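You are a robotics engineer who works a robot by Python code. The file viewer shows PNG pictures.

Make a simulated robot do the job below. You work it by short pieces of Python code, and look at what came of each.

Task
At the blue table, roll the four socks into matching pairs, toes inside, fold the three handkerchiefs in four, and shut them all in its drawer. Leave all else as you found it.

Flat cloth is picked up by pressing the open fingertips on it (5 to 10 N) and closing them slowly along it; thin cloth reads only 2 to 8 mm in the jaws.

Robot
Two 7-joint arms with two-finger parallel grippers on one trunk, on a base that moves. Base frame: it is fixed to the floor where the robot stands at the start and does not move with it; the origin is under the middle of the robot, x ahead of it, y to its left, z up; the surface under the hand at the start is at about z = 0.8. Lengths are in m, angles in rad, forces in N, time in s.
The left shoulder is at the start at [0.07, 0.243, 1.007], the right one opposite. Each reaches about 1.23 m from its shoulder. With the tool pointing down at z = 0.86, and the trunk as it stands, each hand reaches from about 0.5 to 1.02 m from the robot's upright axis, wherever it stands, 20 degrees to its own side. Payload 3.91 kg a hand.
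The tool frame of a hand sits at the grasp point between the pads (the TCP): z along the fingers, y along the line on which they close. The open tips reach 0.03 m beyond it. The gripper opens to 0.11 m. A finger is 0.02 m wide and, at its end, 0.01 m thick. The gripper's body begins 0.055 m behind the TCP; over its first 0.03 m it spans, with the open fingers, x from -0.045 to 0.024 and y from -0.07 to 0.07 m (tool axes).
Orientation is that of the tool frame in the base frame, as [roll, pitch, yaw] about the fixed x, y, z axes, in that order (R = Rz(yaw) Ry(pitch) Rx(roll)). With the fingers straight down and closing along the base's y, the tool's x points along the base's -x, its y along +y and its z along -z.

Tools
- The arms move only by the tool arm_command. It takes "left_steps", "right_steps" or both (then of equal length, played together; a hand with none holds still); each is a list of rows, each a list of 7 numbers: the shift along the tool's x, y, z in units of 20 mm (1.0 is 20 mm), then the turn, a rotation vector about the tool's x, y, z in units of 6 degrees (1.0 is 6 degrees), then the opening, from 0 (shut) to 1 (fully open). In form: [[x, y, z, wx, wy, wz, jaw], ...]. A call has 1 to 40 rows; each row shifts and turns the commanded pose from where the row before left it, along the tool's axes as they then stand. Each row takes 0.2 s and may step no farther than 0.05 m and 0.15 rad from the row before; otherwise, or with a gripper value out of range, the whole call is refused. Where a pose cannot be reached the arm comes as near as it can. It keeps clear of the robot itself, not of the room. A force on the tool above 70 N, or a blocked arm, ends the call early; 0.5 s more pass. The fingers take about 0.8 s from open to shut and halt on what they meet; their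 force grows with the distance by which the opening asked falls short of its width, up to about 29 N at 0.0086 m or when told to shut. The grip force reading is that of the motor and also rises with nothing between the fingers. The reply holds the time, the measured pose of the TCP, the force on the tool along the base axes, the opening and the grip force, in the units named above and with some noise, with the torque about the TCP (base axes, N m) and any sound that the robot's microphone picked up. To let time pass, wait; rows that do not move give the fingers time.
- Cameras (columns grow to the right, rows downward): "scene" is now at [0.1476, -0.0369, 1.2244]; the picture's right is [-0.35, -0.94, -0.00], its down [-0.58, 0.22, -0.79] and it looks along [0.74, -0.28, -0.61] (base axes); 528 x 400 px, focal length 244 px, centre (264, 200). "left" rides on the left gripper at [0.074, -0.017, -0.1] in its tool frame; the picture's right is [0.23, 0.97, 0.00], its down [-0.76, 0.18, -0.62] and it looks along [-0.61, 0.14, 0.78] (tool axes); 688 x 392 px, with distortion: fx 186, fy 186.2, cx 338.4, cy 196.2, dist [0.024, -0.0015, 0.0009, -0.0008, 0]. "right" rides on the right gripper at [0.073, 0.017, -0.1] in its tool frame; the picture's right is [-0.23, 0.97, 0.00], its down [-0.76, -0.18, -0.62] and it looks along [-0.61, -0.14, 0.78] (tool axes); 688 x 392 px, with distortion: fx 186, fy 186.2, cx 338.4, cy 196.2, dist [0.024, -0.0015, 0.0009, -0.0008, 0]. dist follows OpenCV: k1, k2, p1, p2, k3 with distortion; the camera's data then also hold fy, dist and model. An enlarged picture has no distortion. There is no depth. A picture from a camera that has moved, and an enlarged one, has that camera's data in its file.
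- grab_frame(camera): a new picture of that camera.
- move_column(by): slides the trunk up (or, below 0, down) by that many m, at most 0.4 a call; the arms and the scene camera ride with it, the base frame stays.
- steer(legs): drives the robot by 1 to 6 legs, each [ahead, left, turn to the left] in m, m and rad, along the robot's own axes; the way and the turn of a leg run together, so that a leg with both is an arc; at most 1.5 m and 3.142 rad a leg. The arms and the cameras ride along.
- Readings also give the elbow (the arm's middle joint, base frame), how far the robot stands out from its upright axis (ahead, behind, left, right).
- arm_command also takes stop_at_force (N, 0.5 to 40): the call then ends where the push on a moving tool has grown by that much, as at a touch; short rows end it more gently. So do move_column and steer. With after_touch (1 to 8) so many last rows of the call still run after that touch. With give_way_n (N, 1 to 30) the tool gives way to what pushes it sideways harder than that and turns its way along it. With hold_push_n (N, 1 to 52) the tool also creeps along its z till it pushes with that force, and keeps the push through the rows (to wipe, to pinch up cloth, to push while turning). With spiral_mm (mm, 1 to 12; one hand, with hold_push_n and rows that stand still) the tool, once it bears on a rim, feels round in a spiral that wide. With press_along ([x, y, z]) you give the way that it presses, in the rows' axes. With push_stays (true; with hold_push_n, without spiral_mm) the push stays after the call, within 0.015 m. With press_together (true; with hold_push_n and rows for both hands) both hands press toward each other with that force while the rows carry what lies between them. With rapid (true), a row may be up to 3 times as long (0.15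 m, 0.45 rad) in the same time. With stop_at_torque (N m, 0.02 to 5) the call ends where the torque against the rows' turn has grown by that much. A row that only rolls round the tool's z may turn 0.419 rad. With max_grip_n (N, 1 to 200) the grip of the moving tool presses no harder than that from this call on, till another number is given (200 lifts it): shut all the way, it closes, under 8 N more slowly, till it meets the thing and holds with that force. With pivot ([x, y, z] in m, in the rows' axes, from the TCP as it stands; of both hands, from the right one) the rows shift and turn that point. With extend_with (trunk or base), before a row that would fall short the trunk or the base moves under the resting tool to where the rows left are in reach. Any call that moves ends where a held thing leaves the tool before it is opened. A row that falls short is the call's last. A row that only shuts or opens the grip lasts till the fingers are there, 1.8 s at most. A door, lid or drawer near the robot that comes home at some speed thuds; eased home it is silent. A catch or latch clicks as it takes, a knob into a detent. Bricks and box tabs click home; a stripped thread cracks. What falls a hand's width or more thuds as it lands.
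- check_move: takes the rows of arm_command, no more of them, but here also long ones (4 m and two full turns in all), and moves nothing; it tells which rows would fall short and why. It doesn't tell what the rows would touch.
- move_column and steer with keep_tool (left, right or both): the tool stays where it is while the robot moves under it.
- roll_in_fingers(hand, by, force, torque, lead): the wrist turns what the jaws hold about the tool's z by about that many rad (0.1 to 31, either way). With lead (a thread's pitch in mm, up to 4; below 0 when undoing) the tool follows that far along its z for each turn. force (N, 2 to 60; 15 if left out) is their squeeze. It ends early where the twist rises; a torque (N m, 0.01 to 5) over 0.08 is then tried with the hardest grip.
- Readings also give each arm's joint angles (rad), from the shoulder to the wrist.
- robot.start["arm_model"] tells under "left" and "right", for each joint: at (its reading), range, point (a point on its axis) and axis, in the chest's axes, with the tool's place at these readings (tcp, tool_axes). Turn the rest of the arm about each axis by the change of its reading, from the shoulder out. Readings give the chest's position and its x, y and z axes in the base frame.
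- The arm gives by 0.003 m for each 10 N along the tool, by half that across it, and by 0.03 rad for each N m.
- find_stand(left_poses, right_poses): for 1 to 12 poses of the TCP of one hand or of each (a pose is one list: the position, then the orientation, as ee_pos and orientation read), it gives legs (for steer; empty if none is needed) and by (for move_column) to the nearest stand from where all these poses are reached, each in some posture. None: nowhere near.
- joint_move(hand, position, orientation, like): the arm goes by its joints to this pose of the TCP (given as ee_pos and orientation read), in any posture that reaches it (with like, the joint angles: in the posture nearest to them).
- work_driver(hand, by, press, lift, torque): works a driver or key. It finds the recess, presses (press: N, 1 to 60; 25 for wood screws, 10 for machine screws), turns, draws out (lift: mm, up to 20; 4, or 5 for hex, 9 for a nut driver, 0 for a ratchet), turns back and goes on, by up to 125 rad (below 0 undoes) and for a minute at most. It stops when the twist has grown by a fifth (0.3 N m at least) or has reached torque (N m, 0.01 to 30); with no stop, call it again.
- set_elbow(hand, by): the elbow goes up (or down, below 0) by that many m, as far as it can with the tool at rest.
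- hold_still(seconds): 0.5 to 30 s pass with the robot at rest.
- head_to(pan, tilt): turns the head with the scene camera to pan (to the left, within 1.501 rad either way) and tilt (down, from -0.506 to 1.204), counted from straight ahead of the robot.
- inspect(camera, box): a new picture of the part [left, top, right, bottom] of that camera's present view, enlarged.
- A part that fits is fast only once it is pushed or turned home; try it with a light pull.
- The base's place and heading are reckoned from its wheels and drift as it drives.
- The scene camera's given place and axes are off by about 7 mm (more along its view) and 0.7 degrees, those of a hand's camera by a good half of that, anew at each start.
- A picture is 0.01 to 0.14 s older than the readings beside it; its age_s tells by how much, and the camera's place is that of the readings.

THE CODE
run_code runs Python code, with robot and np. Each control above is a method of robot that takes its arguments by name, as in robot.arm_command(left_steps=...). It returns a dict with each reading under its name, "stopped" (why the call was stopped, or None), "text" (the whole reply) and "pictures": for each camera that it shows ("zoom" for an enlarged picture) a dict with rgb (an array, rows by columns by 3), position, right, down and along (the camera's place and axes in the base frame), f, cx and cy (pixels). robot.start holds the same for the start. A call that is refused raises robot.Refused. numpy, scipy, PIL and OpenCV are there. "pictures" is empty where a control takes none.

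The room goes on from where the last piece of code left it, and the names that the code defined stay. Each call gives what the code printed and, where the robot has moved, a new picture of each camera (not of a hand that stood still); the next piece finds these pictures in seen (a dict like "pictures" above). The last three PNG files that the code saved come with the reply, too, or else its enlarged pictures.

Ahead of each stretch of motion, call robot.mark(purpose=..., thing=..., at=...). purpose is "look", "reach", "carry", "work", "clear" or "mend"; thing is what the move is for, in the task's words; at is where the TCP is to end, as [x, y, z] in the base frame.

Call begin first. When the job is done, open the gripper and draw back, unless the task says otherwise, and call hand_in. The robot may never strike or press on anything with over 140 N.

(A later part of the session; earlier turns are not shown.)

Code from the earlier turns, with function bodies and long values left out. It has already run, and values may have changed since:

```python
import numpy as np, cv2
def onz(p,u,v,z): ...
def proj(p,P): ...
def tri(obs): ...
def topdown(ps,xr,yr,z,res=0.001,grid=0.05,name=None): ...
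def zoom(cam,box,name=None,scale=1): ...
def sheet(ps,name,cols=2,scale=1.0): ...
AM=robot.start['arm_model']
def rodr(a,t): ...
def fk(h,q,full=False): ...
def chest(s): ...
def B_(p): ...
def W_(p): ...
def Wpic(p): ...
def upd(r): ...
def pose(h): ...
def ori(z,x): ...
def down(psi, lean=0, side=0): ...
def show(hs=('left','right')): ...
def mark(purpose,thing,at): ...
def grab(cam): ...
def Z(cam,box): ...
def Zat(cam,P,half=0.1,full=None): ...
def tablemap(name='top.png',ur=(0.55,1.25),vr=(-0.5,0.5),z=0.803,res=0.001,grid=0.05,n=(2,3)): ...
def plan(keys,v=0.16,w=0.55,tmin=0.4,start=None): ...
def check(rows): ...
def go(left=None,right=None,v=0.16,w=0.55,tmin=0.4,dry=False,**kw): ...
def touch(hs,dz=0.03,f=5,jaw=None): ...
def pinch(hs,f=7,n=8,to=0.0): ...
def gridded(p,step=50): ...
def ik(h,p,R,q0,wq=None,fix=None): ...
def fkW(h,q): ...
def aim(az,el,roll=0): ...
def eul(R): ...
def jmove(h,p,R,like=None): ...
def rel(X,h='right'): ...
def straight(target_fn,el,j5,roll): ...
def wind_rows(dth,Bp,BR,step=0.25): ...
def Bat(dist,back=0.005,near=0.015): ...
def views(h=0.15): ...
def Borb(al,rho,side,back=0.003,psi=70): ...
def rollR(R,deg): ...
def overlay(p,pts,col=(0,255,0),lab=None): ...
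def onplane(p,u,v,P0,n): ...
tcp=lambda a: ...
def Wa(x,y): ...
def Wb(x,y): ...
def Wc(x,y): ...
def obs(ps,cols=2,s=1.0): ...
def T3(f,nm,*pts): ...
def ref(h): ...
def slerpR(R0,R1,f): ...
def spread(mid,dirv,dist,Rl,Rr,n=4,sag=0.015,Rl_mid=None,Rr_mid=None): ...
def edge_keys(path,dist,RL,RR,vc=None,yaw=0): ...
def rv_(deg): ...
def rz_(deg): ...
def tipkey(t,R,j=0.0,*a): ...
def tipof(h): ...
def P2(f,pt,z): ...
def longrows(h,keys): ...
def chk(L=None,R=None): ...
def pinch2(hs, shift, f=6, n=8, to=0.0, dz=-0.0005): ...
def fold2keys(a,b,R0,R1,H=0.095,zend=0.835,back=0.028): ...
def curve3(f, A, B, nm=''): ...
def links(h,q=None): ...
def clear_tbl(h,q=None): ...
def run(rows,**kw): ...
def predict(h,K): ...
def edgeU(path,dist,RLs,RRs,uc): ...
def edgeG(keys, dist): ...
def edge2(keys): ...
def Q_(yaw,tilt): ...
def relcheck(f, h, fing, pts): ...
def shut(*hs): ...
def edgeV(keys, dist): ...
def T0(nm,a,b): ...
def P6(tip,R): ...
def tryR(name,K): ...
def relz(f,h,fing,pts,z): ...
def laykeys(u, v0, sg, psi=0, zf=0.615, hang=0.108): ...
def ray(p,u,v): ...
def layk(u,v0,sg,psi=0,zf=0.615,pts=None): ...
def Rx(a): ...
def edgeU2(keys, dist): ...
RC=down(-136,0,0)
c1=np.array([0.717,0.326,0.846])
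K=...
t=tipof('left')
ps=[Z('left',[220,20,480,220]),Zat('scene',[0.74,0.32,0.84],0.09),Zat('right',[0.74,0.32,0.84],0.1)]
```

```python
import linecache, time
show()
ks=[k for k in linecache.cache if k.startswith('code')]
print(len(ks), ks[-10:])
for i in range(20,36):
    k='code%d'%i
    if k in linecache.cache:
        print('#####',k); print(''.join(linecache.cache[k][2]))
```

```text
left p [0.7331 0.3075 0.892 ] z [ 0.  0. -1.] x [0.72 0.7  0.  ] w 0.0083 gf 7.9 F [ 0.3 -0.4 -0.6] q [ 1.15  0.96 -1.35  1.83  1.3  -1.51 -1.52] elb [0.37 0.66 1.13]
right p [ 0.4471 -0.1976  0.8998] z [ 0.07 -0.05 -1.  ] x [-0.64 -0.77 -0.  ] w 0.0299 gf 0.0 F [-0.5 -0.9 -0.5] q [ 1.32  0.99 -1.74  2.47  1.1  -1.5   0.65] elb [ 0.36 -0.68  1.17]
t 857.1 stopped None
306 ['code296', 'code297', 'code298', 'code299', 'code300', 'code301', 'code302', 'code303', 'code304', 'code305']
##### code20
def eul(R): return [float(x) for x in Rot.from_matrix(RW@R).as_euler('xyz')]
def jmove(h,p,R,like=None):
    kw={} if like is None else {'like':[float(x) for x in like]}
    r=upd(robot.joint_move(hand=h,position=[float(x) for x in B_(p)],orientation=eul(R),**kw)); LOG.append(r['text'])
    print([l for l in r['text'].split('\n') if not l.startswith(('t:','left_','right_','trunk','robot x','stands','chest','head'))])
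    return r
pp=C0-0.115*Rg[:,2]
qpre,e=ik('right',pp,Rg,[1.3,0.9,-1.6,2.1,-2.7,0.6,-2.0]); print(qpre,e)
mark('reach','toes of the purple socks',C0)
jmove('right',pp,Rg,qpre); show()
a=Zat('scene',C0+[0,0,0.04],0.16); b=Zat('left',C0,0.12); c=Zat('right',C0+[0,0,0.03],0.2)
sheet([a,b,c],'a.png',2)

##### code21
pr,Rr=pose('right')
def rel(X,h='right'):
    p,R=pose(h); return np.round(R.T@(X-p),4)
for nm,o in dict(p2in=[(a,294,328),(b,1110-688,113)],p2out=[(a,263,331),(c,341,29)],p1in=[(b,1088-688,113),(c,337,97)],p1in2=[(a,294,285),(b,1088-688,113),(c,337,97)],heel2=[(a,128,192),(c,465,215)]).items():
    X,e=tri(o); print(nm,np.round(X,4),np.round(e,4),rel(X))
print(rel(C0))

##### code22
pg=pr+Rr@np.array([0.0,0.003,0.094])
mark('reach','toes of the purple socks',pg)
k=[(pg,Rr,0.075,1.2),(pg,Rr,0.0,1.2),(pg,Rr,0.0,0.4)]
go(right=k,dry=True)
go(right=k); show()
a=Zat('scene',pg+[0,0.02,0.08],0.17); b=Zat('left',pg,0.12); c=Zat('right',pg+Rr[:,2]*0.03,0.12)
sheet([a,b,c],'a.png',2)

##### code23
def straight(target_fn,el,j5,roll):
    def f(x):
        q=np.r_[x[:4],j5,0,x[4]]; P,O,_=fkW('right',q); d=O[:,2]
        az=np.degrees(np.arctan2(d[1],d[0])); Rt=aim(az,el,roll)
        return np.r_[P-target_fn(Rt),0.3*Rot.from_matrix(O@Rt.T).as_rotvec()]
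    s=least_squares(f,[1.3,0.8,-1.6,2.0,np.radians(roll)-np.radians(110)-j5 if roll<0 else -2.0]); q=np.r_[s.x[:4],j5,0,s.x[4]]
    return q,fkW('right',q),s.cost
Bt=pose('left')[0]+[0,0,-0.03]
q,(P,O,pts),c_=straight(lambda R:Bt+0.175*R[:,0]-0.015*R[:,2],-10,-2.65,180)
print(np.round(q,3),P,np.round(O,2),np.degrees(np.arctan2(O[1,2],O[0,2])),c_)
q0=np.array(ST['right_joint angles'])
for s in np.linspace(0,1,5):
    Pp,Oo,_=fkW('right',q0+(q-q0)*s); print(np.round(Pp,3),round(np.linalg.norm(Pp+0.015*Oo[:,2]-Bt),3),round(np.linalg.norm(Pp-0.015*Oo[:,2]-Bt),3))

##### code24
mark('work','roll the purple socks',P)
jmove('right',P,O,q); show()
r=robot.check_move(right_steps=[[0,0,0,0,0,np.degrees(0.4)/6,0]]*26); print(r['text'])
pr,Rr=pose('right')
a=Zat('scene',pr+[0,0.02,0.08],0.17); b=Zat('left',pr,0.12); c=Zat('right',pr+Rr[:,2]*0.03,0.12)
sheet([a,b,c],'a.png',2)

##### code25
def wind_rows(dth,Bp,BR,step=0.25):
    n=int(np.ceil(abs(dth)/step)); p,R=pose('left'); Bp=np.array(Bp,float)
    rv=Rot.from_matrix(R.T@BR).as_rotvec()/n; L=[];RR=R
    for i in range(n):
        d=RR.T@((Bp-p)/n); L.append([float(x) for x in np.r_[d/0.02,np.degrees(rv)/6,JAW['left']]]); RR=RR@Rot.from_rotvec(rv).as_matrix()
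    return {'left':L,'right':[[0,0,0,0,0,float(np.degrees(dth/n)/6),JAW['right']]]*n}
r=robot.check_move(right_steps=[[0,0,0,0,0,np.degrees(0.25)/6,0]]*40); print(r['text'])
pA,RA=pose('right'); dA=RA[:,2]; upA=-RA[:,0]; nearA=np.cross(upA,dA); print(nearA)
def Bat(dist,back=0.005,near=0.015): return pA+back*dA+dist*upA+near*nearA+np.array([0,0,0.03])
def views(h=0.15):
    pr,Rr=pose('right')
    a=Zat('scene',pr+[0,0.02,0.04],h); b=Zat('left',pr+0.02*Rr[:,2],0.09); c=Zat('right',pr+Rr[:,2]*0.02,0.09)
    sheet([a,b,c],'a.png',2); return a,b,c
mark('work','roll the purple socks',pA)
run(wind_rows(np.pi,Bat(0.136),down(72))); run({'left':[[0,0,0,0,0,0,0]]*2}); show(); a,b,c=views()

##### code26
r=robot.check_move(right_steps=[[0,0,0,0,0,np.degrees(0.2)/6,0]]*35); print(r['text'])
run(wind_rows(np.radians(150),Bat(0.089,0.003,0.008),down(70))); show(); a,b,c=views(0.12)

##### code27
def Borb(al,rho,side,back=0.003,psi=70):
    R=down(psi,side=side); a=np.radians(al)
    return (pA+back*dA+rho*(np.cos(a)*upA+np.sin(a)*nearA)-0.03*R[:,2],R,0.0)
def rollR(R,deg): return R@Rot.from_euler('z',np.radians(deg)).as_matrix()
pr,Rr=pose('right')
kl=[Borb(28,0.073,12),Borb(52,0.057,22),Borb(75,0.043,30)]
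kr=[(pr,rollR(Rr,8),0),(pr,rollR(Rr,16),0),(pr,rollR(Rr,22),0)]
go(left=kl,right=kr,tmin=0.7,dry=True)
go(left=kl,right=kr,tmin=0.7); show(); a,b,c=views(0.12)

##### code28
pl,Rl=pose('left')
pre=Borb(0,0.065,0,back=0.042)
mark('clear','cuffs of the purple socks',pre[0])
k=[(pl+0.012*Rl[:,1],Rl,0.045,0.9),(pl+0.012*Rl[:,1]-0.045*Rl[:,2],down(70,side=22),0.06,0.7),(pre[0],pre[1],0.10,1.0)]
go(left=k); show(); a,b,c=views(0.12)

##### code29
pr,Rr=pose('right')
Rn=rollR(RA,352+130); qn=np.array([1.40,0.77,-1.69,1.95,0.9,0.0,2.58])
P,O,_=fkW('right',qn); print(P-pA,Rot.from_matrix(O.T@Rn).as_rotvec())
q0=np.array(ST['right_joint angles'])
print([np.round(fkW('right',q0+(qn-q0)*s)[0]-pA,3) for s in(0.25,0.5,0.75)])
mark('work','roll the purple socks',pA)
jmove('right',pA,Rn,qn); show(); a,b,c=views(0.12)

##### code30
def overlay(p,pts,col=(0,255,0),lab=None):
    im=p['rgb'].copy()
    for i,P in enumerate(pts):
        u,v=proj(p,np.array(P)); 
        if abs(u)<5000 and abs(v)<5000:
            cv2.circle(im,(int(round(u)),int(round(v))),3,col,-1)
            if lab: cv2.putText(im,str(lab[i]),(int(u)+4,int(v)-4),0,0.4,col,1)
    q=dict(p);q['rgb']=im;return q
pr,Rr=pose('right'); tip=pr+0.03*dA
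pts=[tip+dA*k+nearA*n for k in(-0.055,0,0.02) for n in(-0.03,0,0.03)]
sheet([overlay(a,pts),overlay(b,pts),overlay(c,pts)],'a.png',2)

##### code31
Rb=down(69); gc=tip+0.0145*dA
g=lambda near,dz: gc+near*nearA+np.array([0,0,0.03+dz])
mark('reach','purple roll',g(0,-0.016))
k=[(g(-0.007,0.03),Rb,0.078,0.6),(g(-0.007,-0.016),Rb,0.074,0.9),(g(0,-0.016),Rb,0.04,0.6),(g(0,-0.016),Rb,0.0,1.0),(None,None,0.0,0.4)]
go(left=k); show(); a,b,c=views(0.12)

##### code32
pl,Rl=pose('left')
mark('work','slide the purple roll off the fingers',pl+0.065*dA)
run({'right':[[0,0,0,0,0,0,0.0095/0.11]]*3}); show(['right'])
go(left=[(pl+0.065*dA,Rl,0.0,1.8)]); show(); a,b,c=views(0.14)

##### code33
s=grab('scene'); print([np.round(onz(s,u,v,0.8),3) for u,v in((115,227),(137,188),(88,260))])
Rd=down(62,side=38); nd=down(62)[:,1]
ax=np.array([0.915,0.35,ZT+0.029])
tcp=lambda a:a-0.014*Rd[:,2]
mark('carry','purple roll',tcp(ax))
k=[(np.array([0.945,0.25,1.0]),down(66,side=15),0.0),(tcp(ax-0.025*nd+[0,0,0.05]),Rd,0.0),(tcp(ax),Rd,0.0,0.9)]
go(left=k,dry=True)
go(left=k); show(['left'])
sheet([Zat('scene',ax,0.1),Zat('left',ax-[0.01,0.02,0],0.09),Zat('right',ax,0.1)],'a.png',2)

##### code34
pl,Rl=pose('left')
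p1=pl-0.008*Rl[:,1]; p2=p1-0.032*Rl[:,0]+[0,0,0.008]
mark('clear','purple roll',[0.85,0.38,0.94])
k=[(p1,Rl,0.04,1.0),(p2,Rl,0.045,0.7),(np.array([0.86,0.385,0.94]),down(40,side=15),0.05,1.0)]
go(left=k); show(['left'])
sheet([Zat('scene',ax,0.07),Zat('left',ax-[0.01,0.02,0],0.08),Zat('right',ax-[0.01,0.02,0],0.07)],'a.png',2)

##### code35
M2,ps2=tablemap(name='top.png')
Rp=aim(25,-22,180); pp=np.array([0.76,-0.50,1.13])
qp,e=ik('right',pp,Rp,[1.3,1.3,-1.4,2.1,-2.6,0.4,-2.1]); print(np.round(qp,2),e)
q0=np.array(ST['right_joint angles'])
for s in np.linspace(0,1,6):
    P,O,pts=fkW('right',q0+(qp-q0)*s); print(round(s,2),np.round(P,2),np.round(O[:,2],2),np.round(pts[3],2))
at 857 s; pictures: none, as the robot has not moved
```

```python
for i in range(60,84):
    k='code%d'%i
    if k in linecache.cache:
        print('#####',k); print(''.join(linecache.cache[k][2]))
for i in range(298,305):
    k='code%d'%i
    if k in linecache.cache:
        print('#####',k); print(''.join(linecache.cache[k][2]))
pl,Rl=pose('left')
ps=[Zat('scene',pl+[0,0,-0.05],0.13),Zat('left',pl+[0,0,-0.05],0.1),Zat('right',pl+[0,0,-0.05],0.13),grab('scene')]
sheet(ps,'s.png',2,1.3)
```

```text
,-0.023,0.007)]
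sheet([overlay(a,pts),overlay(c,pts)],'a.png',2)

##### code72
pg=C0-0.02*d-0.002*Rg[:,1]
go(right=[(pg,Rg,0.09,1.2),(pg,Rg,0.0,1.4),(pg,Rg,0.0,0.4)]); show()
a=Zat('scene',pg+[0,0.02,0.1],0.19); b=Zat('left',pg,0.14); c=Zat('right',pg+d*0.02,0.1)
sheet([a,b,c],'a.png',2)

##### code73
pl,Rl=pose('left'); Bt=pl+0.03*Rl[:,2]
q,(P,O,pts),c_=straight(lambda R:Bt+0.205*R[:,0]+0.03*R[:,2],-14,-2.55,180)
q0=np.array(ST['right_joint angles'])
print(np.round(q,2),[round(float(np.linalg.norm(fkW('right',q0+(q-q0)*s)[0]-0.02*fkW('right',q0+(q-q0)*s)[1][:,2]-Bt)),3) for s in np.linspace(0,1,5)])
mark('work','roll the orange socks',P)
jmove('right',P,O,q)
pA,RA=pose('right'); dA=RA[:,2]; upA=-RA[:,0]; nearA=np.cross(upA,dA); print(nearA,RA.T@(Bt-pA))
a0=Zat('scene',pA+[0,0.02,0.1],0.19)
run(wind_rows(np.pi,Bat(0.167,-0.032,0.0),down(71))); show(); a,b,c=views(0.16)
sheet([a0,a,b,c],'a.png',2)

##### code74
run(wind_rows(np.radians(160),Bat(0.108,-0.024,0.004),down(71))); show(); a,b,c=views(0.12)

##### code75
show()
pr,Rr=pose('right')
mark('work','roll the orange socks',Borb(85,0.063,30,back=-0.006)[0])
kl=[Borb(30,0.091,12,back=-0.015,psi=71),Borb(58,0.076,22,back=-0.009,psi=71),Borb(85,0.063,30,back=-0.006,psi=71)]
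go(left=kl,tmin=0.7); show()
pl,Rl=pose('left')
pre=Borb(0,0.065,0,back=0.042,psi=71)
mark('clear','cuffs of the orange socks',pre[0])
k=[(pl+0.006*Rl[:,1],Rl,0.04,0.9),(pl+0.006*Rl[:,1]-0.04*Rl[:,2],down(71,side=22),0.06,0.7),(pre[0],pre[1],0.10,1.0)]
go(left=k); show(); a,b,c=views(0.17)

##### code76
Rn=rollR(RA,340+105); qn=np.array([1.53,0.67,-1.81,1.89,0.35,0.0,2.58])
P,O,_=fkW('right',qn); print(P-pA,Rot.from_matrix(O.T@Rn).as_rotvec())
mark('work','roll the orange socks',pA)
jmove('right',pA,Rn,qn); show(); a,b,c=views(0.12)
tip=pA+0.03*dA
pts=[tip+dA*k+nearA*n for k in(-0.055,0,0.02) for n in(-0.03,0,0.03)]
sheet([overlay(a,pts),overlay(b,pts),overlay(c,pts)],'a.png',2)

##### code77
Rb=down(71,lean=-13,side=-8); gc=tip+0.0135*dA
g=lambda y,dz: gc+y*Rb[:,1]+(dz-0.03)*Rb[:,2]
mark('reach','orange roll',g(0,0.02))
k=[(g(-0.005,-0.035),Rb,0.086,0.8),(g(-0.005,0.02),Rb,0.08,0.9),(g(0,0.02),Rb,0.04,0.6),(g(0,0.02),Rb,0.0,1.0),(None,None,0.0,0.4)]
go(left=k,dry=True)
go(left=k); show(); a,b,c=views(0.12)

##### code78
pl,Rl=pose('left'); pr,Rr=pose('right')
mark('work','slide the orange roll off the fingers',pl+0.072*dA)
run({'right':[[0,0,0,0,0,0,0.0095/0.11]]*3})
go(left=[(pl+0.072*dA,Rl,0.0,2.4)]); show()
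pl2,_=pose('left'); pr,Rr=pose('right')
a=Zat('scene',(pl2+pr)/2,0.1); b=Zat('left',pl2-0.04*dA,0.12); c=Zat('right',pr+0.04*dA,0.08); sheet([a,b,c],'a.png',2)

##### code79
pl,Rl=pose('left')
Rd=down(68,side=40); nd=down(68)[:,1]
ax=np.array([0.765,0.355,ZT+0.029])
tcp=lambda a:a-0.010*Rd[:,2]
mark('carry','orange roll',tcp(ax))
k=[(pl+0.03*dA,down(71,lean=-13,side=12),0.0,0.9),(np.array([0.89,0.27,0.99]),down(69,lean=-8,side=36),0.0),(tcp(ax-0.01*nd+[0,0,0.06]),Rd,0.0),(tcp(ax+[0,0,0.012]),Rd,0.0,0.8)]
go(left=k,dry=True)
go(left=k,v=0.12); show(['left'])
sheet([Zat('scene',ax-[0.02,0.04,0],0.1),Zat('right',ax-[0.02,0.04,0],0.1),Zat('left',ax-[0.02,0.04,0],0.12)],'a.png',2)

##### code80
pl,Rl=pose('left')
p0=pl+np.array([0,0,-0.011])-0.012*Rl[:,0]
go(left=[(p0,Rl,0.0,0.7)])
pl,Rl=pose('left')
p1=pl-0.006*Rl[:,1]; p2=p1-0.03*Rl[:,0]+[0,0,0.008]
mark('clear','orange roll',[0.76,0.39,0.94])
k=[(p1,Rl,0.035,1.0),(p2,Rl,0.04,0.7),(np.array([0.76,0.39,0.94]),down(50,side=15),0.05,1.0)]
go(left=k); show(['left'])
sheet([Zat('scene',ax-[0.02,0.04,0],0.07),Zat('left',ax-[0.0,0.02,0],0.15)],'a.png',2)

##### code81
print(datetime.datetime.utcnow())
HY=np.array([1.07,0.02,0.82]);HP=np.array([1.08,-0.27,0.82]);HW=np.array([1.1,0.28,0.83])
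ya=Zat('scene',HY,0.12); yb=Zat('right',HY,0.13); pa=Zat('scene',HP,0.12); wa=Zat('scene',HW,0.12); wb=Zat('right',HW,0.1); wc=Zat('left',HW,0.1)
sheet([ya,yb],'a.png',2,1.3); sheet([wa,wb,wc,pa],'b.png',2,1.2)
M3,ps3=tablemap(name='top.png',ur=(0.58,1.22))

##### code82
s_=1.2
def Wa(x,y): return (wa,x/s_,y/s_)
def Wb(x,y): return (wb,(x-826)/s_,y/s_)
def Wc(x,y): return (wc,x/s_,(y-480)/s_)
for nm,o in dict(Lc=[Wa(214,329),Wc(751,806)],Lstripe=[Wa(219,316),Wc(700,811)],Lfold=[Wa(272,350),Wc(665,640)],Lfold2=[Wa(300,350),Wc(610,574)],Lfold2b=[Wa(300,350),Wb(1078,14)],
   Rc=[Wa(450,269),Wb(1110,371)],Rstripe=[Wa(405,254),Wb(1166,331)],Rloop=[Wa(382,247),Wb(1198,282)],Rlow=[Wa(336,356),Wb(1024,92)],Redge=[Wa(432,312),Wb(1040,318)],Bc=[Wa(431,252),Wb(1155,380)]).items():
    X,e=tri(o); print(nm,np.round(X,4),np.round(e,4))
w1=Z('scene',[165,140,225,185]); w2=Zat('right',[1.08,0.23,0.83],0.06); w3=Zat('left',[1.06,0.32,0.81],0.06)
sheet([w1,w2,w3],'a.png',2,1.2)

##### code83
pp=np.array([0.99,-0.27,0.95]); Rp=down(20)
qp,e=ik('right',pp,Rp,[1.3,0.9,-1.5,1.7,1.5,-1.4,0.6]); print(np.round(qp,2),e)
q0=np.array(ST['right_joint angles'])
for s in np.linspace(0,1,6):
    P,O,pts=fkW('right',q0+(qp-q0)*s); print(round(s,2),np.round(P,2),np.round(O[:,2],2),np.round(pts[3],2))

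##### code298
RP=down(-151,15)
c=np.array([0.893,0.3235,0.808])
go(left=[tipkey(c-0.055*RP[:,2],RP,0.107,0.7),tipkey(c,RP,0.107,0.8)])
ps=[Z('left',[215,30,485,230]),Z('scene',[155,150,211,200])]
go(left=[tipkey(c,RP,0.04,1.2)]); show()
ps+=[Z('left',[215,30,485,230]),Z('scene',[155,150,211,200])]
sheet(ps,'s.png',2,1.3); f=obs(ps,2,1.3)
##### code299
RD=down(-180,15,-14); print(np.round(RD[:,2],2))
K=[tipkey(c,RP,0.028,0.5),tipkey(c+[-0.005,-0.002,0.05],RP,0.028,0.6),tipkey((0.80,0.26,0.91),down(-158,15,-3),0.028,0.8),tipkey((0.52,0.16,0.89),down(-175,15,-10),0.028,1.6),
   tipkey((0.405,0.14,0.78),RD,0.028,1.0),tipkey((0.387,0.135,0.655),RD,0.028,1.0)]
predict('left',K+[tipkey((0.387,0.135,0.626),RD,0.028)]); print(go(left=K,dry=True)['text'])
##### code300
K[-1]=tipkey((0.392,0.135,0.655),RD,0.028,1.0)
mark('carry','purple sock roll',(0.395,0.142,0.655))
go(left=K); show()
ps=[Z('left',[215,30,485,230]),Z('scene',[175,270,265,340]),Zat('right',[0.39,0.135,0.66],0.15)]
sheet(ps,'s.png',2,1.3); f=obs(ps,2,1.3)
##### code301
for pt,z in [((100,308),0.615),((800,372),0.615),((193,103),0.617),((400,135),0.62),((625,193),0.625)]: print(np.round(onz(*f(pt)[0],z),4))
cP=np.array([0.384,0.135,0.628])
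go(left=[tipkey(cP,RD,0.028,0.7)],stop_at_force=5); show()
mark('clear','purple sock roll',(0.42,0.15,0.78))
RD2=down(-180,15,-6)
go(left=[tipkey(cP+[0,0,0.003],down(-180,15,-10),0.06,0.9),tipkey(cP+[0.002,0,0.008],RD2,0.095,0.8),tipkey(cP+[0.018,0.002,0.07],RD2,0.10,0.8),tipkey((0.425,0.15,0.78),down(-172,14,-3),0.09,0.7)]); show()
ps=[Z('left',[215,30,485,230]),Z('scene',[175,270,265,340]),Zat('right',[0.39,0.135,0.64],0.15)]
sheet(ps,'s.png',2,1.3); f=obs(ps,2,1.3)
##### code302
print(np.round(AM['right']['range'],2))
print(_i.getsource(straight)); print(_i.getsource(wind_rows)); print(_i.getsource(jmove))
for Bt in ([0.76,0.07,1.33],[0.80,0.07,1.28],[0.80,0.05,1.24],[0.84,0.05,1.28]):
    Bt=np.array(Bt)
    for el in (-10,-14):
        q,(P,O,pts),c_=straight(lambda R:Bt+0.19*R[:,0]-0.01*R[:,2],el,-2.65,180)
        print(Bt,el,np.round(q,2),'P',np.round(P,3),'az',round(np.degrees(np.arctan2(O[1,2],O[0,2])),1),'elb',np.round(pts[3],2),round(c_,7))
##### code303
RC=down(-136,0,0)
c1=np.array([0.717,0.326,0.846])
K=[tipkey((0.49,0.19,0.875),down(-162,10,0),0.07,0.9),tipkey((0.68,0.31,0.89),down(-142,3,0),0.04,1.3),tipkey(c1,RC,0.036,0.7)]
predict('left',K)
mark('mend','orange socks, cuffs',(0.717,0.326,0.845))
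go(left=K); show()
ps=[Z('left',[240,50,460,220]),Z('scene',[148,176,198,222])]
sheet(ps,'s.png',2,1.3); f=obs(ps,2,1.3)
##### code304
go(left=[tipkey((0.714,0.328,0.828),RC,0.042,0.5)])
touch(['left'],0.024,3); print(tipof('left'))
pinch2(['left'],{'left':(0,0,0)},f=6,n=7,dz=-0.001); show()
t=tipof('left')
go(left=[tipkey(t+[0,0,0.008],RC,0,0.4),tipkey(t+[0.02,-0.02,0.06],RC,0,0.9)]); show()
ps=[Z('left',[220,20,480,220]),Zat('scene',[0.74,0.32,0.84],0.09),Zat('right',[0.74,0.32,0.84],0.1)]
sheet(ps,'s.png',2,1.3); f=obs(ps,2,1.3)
at 857 s; pictures: s.png
```

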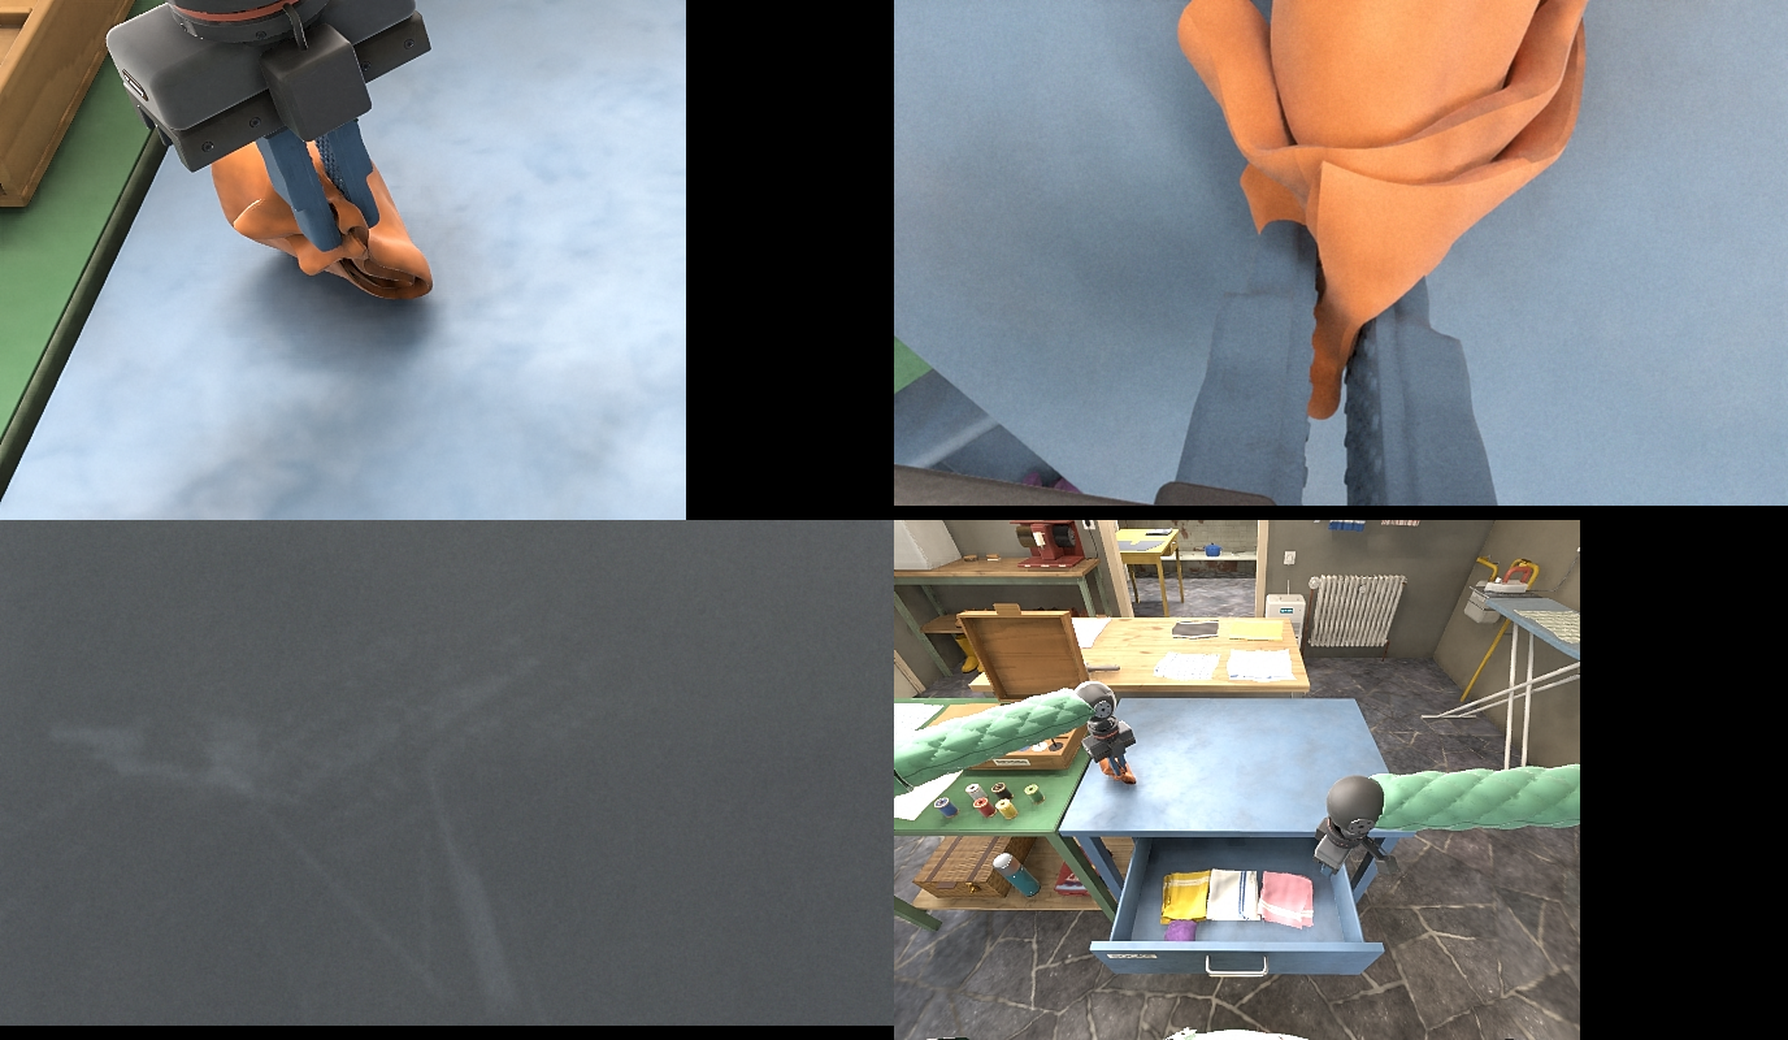

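```python
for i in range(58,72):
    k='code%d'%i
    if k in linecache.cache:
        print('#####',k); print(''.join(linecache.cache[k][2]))
ps=[Zat('scene',pl+[0,0,-0.05],0.075),Z('left',[200,0,480,200])]
sheet(ps,'s.png',2,1.4)
```

```text
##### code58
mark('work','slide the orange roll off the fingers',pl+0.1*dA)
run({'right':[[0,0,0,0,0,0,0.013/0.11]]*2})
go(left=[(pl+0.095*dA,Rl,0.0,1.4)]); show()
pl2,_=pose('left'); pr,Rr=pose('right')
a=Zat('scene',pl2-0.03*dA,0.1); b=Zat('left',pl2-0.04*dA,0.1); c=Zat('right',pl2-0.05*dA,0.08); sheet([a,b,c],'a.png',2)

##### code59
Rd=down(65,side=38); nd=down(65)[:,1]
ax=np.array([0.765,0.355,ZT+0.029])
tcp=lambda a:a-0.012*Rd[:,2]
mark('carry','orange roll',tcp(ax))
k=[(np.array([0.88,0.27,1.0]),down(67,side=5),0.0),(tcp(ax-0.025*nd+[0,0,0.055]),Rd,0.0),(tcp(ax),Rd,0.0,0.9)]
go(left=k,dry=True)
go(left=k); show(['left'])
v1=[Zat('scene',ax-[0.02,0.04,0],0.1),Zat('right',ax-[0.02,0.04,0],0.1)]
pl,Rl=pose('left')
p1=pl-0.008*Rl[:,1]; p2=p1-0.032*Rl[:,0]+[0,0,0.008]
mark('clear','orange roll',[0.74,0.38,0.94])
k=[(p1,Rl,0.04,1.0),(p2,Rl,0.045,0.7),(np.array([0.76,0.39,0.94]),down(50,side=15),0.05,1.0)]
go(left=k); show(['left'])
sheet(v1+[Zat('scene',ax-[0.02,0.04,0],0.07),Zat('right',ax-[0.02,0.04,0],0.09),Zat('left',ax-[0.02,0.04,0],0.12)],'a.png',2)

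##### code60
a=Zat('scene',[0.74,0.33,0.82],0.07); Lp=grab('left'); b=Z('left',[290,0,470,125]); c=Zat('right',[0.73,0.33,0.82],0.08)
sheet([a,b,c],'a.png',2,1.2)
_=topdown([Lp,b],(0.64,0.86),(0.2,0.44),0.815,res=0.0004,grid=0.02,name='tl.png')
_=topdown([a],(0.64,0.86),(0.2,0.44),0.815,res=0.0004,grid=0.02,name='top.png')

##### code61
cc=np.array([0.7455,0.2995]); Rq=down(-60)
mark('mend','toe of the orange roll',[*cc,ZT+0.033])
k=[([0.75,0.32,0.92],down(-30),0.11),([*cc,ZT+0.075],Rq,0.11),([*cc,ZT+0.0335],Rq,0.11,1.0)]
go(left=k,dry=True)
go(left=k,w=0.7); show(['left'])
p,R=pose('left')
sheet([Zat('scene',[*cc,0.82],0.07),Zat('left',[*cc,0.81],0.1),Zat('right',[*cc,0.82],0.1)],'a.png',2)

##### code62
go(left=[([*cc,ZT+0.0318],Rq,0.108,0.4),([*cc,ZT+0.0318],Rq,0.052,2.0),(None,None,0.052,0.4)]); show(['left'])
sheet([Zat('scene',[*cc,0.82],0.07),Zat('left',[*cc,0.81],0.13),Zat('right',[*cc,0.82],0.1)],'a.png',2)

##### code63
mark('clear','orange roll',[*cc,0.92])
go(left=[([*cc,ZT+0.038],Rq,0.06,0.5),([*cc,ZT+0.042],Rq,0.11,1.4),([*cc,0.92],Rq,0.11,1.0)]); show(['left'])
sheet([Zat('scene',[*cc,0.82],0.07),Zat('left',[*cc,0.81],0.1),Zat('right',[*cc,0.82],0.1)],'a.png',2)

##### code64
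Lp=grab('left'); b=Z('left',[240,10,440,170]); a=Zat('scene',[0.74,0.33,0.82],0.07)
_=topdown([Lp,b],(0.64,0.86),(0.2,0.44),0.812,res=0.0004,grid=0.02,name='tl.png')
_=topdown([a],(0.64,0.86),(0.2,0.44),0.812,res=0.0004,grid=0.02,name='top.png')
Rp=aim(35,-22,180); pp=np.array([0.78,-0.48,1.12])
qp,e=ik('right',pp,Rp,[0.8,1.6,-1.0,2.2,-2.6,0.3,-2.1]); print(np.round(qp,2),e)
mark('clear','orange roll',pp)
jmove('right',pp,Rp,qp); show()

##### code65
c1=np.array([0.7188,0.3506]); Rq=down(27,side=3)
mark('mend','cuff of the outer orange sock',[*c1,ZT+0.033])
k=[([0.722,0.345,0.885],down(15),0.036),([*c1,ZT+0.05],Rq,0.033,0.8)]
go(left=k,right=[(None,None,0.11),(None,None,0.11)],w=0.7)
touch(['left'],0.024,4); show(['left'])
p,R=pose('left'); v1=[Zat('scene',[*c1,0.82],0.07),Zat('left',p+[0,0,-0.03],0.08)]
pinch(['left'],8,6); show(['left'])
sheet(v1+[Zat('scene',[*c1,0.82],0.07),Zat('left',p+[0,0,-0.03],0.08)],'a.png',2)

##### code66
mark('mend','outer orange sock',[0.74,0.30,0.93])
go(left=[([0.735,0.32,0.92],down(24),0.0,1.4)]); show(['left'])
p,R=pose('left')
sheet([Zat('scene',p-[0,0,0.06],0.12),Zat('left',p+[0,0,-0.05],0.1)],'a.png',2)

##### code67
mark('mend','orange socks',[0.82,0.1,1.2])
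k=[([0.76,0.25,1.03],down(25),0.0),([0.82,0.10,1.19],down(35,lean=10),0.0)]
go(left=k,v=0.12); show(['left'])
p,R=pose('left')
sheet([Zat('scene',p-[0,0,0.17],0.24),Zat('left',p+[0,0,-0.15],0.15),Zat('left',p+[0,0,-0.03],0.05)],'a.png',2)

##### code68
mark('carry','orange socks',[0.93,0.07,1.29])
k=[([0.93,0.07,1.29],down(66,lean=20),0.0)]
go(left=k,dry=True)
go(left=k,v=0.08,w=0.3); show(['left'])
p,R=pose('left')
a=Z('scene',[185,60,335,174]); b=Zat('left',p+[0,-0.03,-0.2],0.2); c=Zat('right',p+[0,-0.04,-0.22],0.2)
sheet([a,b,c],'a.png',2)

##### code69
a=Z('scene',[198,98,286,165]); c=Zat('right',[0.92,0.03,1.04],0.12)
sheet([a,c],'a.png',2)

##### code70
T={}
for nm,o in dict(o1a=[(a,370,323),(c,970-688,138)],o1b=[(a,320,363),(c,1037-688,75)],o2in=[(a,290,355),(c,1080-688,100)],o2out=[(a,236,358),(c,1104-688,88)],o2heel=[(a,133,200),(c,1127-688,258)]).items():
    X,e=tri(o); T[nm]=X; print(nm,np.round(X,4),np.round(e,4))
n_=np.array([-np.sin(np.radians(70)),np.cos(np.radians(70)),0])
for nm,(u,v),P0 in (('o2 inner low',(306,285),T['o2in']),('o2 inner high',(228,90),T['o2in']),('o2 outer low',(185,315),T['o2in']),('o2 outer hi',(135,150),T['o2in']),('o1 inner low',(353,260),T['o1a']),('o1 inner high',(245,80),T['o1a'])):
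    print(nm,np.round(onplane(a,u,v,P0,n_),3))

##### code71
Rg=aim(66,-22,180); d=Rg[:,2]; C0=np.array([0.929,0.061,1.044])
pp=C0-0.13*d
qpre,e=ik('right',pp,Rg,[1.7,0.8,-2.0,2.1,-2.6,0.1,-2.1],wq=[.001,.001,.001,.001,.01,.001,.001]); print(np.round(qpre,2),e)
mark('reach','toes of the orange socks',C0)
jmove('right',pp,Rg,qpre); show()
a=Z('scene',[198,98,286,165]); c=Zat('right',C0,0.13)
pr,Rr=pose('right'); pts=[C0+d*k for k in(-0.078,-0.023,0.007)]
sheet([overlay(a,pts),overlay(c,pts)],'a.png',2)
at 857 s; pictures: s.png
```

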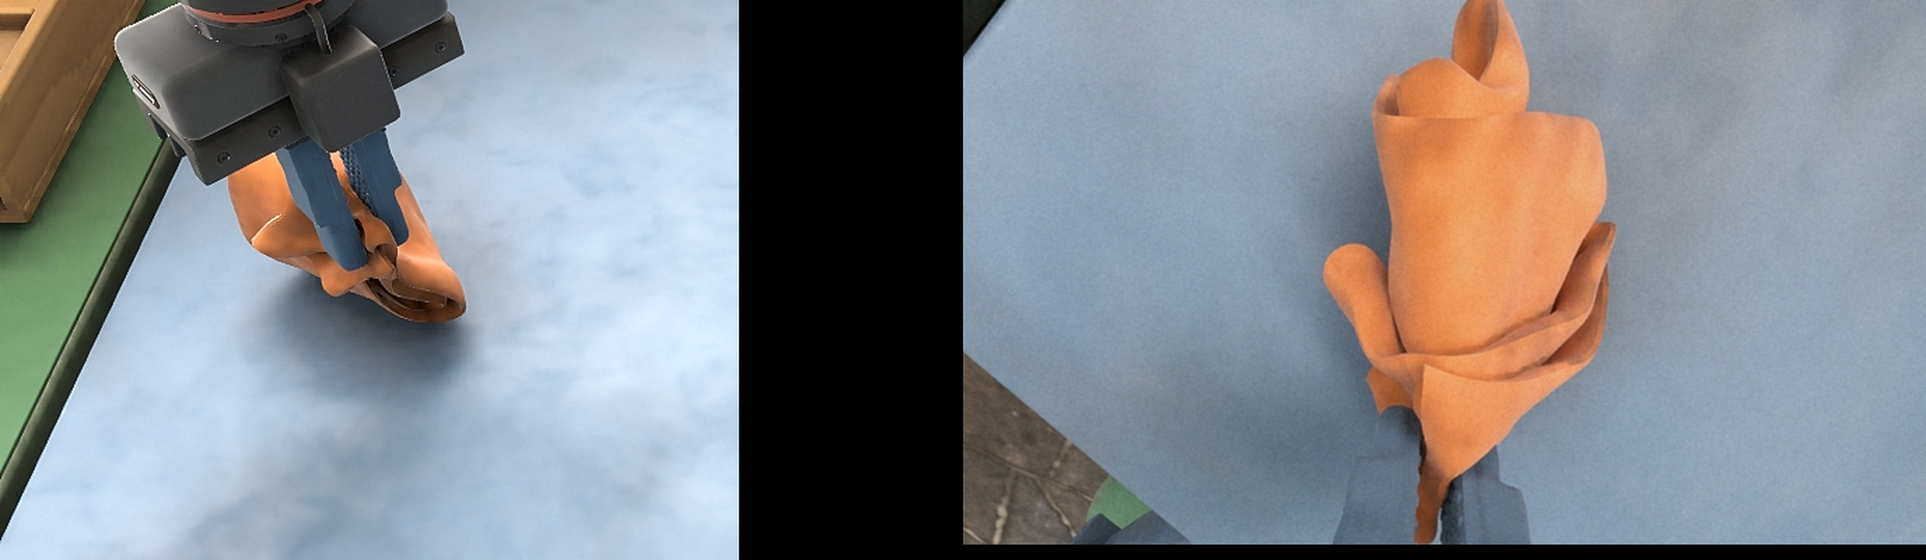

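```python
t=tipof('left'); print(t)
mark('mend','orange socks',(0.77,0.24,1.0))
K=[tipkey((0.77,0.245,0.975),down(-132,0,0),0,1.8)]
go(left=K); show()
pl,Rl=pose('left')
ps=[Zat('scene',pl+[0,0,-0.1],0.14),Z('left',[200,0,480,220])]
sheet(ps,'s.png',2,1.4); f=obs(ps,2,1.4)
```

```text
[0.73315197 0.30755175 0.86200014]
["left joints allow a turn about the tool's z of: [1.571, -4.538]", 'stops so far: 1']
left p [0.77   0.2453 1.0049] z [-0.  0. -1.] x [0.67 0.74 0.  ] w 0.0083 gf 7.5 F [ 0.2 -0.6 -0.3] q [ 1.28  0.84 -1.29  1.79  1.39 -1.67 -1.4 ] elb [0.43 0.62 1.16]
right p [ 0.4471 -0.198   0.8996] z [ 0.07 -0.05 -1.  ] x [-0.64 -0.77 -0.  ] w 0.0299 gf 0.1 F [-0.6 -0.8 -0.5] q [ 1.32  0.99 -1.74  2.47  1.1  -1.5   0.65] elb [ 0.36 -0.68  1.17]
t 860.2 stopped None
at 861 s; pictures: scene, left, s.png
```

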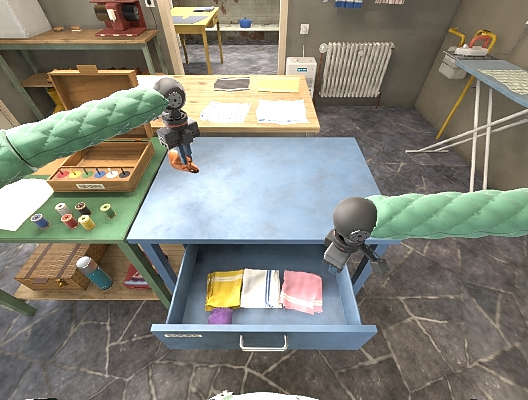

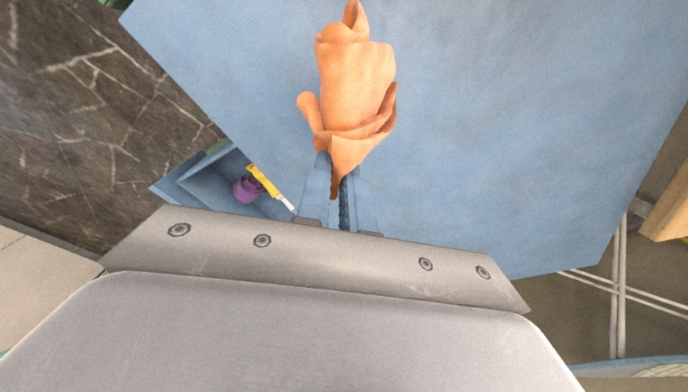

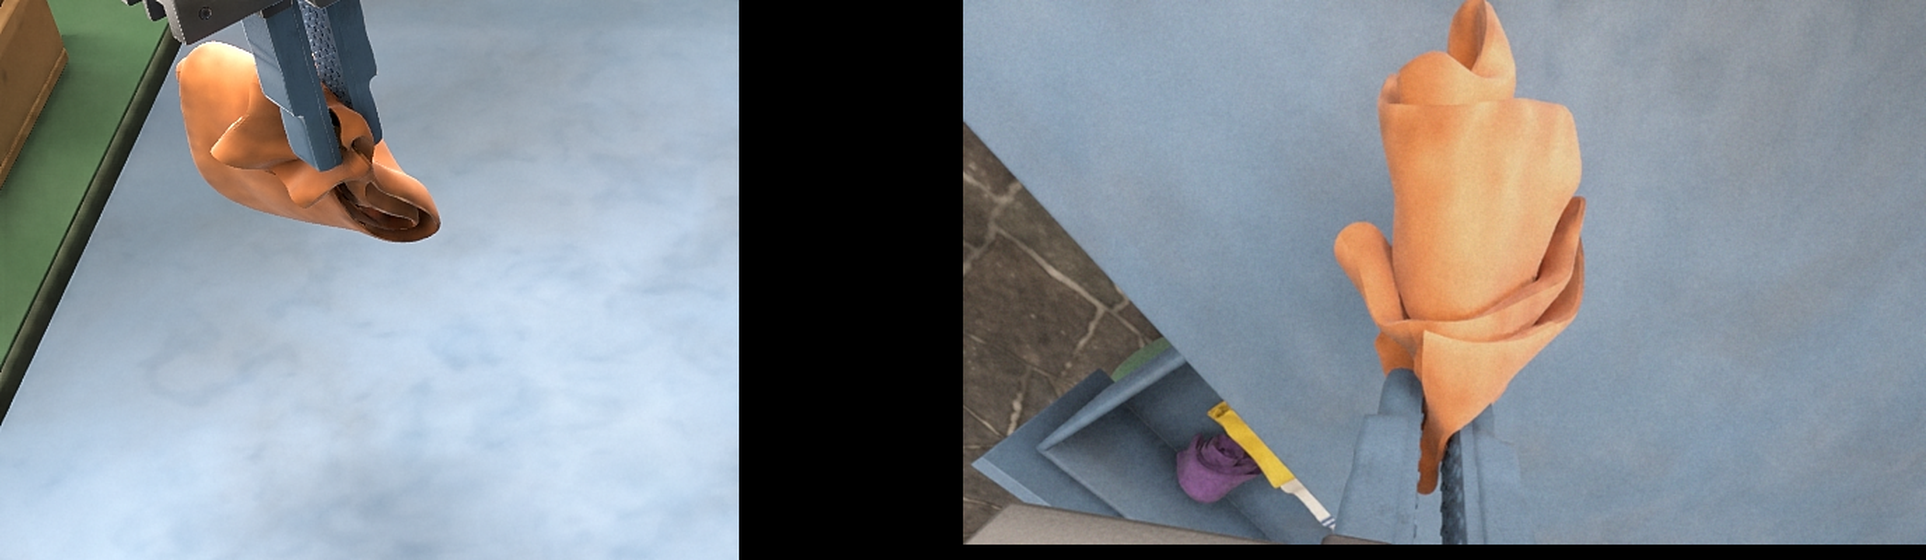

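```python
pl,Rl=pose('left'); t=tipof('left')
ps=[Zat('scene',t+[0.015,0.01,0.0],0.065),Z('left',[280,70,420,200])]
sheet(ps,'s.png',2,1.5); f=obs(ps,2,1.5)
```

```text
at 861 s; pictures: none, as the robot has not moved
```

View s.png

```text
The path s.png is not an absolute path, it should start with `/`. Maybe you meant /s.png?
```

```python
import os; print(os.getcwd())
sheet(ps,'s2.png',2,1.5)
```

```text
/workdir/runs/start0
at 861 s; pictures: none, as the robot has not moved
```

```python
print([(n,os.path.getsize(n),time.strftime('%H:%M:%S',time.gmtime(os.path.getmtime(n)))) for n in os.listdir('.') if n.endswith('.png')][:40])
print([p['rgb'].shape for p in ps])
```

```text
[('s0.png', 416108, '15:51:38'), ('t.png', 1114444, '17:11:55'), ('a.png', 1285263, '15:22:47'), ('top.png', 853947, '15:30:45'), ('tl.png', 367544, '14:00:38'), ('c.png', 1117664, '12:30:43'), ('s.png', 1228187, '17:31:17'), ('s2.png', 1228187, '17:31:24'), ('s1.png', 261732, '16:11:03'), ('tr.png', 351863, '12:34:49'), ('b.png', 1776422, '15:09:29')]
[(400, 528, 3), (389, 688, 3)]
at 861 s; pictures: none, as the robot has not moved
```

View /workdir/runs/start0/s2.png

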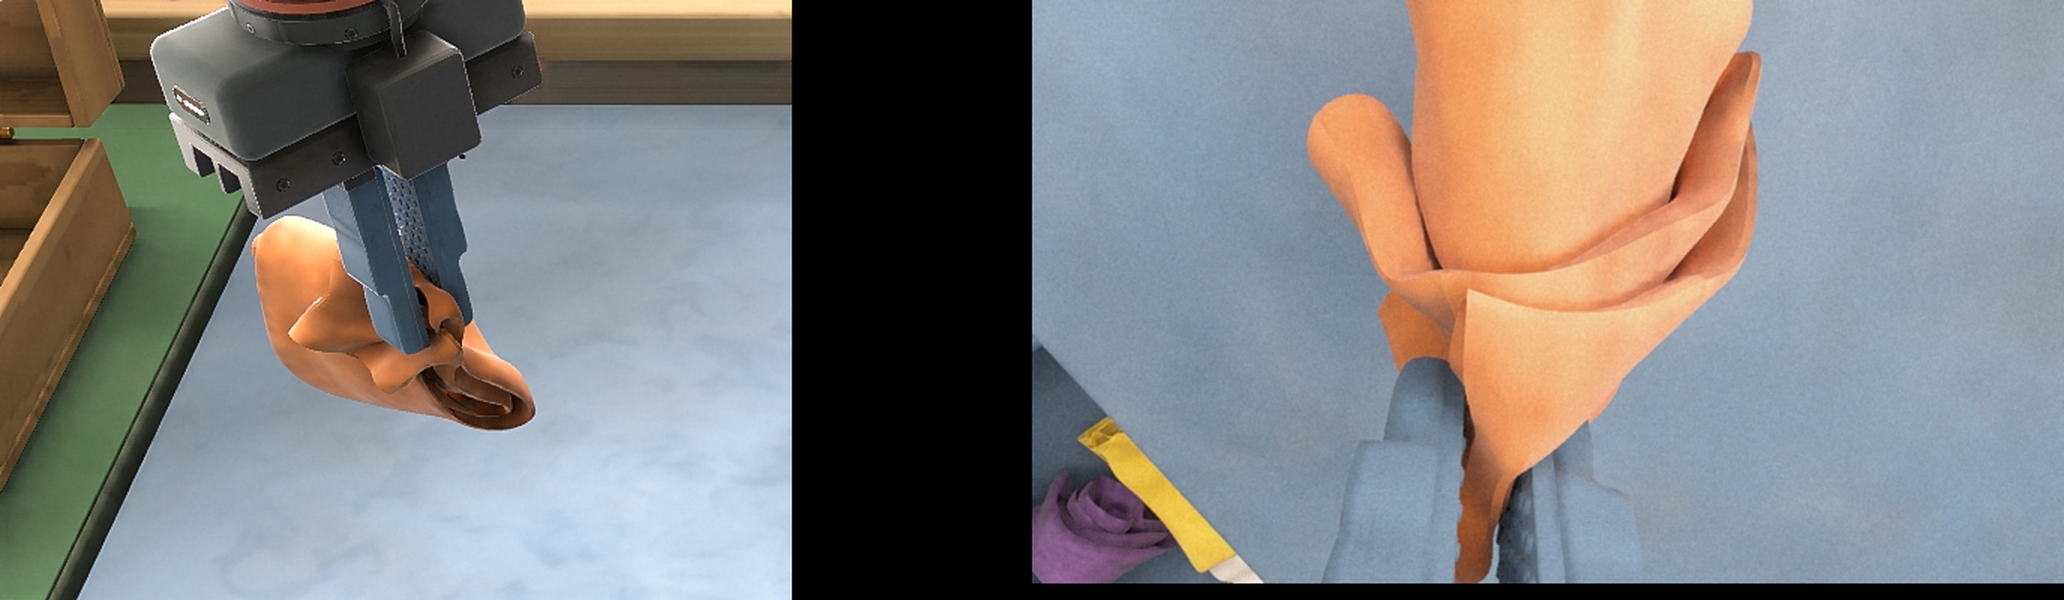

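```python
t=tipof('left'); pl,Rl=pose('left')
for nm,pts in dict(ear=[(291,333),(1312,130)],ear2=[(322,298),(1370,97)],flap=[(357,357),(1382,312)],flap2=[(385,390),(1398,372)],loop=[(533,410),(1750,240)],top=[(420,272),(1468,292)]).items():
    X=T3(f,nm,*pts); print('   rel tip',np.round(Rl.T@(X-t),4))
```

```text
ear [0.7724 0.2976 0.9687] [4. 4.]
   rel tip [ 0.0402 -0.0333  0.0063]
ear2 [0.7851 0.2929 0.9734] [8.7 8.7]
   rel tip [ 0.0454 -0.0208  0.0016]
flap [0.7637 0.2703 0.9646] [1.9 1.9]
   rel tip [ 0.0142 -0.0214  0.0104]
flap2 [0.7562 0.2585 0.9563] [0.1 0.1]
   rel tip [ 0.0004 -0.0189  0.0187]
loop [0.827  0.2264 0.8919] [4.4 4.4]
   rel tip [0.0245 0.0552 0.0828]
top [0.7865 0.2598 0.9794] [13.6 13.6]
   rel tip [ 0.0218  0.0025 -0.0045]
at 861 s; pictures: none, as the robot has not moved
```

```python
RC=down(-125,0,0); ny=RC[:,1]; print(np.round(RC,2))
c2=np.array([0.775,0.175,0.808])
RT=down(-125,0,-14); print(np.round(RT[:,2],2), np.round(RT[:,1],2))
K=[tipkey(c2+0.035*ny+[0,0,0.06],down(-127,0,-7),0,1.1),tipkey(c2+0.018*ny+[0,0,0.018],RT,0,0.7),tipkey(c2,RT,0,0.7)]
predict('left',K); print(go(left=K,dry=True)['text'])
```

```text
[[ 0.57  0.82  0.  ]
 [ 0.82 -0.57  0.  ]
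 [ 0.    0.   -1.  ]]
[ 0.2  -0.14 -0.97] [ 0.79 -0.56  0.24]
left [ 1.17  0.71 -1.33  1.7   1.22 -1.47 -1.25] [0.46 0.56 1.1 ] (0.287, 0.293)
left [ 1.09  0.77 -1.32  1.77  1.12 -1.31 -1.2 ] [0.43 0.59 1.07] (0.246, 0.246)
left [ 1.06  0.79 -1.33  1.79  1.1  -1.29 -1.19] [0.42 0.6  1.07] (0.228, 0.228)
13 rows; every row is in reach
every row is in reach
at 861 s; pictures: scene
```

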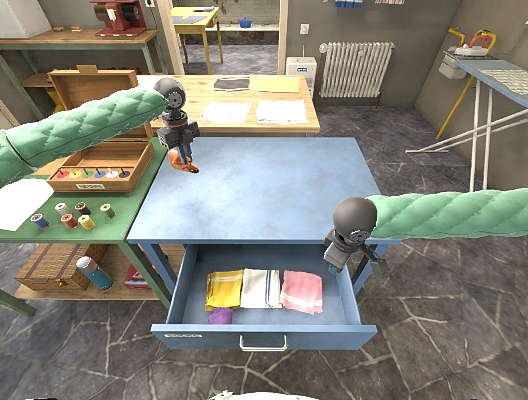

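```python
c2=np.array([0.775,0.175,0.811])
K=[tipkey(c2+0.035*ny+[0,0,0.06],down(-127,0,-7),0,1.1),tipkey(c2+0.018*ny+[0,0,0.018],RT,0,0.7),tipkey(c2,RT,0,0.7)]
mark('mend','orange socks',c2+[0,0,0.03])
go(left=K); show(['left'])
ps=[Zat('scene',c2+[0.02,0.0,0.01],0.08),Z('left',[240,20,460,200])]
K=[tipkey(c2+0.006*ny+[0,0,0.002],RT,0.028,0.8),tipkey(c2-0.004*ny+[0,0,0.025],down(-125,0,-7),0.03,0.6),tipkey(c2-0.022*ny+0.015*RC[:,0]+[0,0,0.045],RC,0.03,0.7)]
go(left=K); show(['left'])
ps+=[Zat('scene',c2+[0.02,0.0,0.01],0.08),Z('left',[240,20,460,200])]
sheet(ps,'s.png',2,1.2); f=obs(ps,2,1.2)
```

```text
["left joints allow a turn about the tool's z of: [1.92, -5.236]", 'stops so far: 1']
left p [0.7695 0.1787 0.8398] z [ 0.2  -0.13 -0.97] x [0.57 0.82 0.  ] w 0.0082 gf 7.2 F [ 0.  -0.4  0.5] q [ 1.07  0.79 -1.34  1.79  1.1  -1.28 -1.18] elb [0.41 0.6  1.07]
t 863.9 stopped None
["left joints allow a turn about the tool's z of: [1.745, -4.538]", 'stops so far: 1']
left p [0.7657 0.1993 0.8864] z [-0. -0. -1.] x [ 0.57  0.82 -0.  ] w 0.0302 gf 0.1 F [ 0.3 -0.4 -0.3] q [ 1.17  0.77 -1.35  1.74  1.28 -1.55 -1.23] elb [0.44 0.59 1.1 ]
t 867.3 stopped None
at 867 s; pictures: scene, left, s.png
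```

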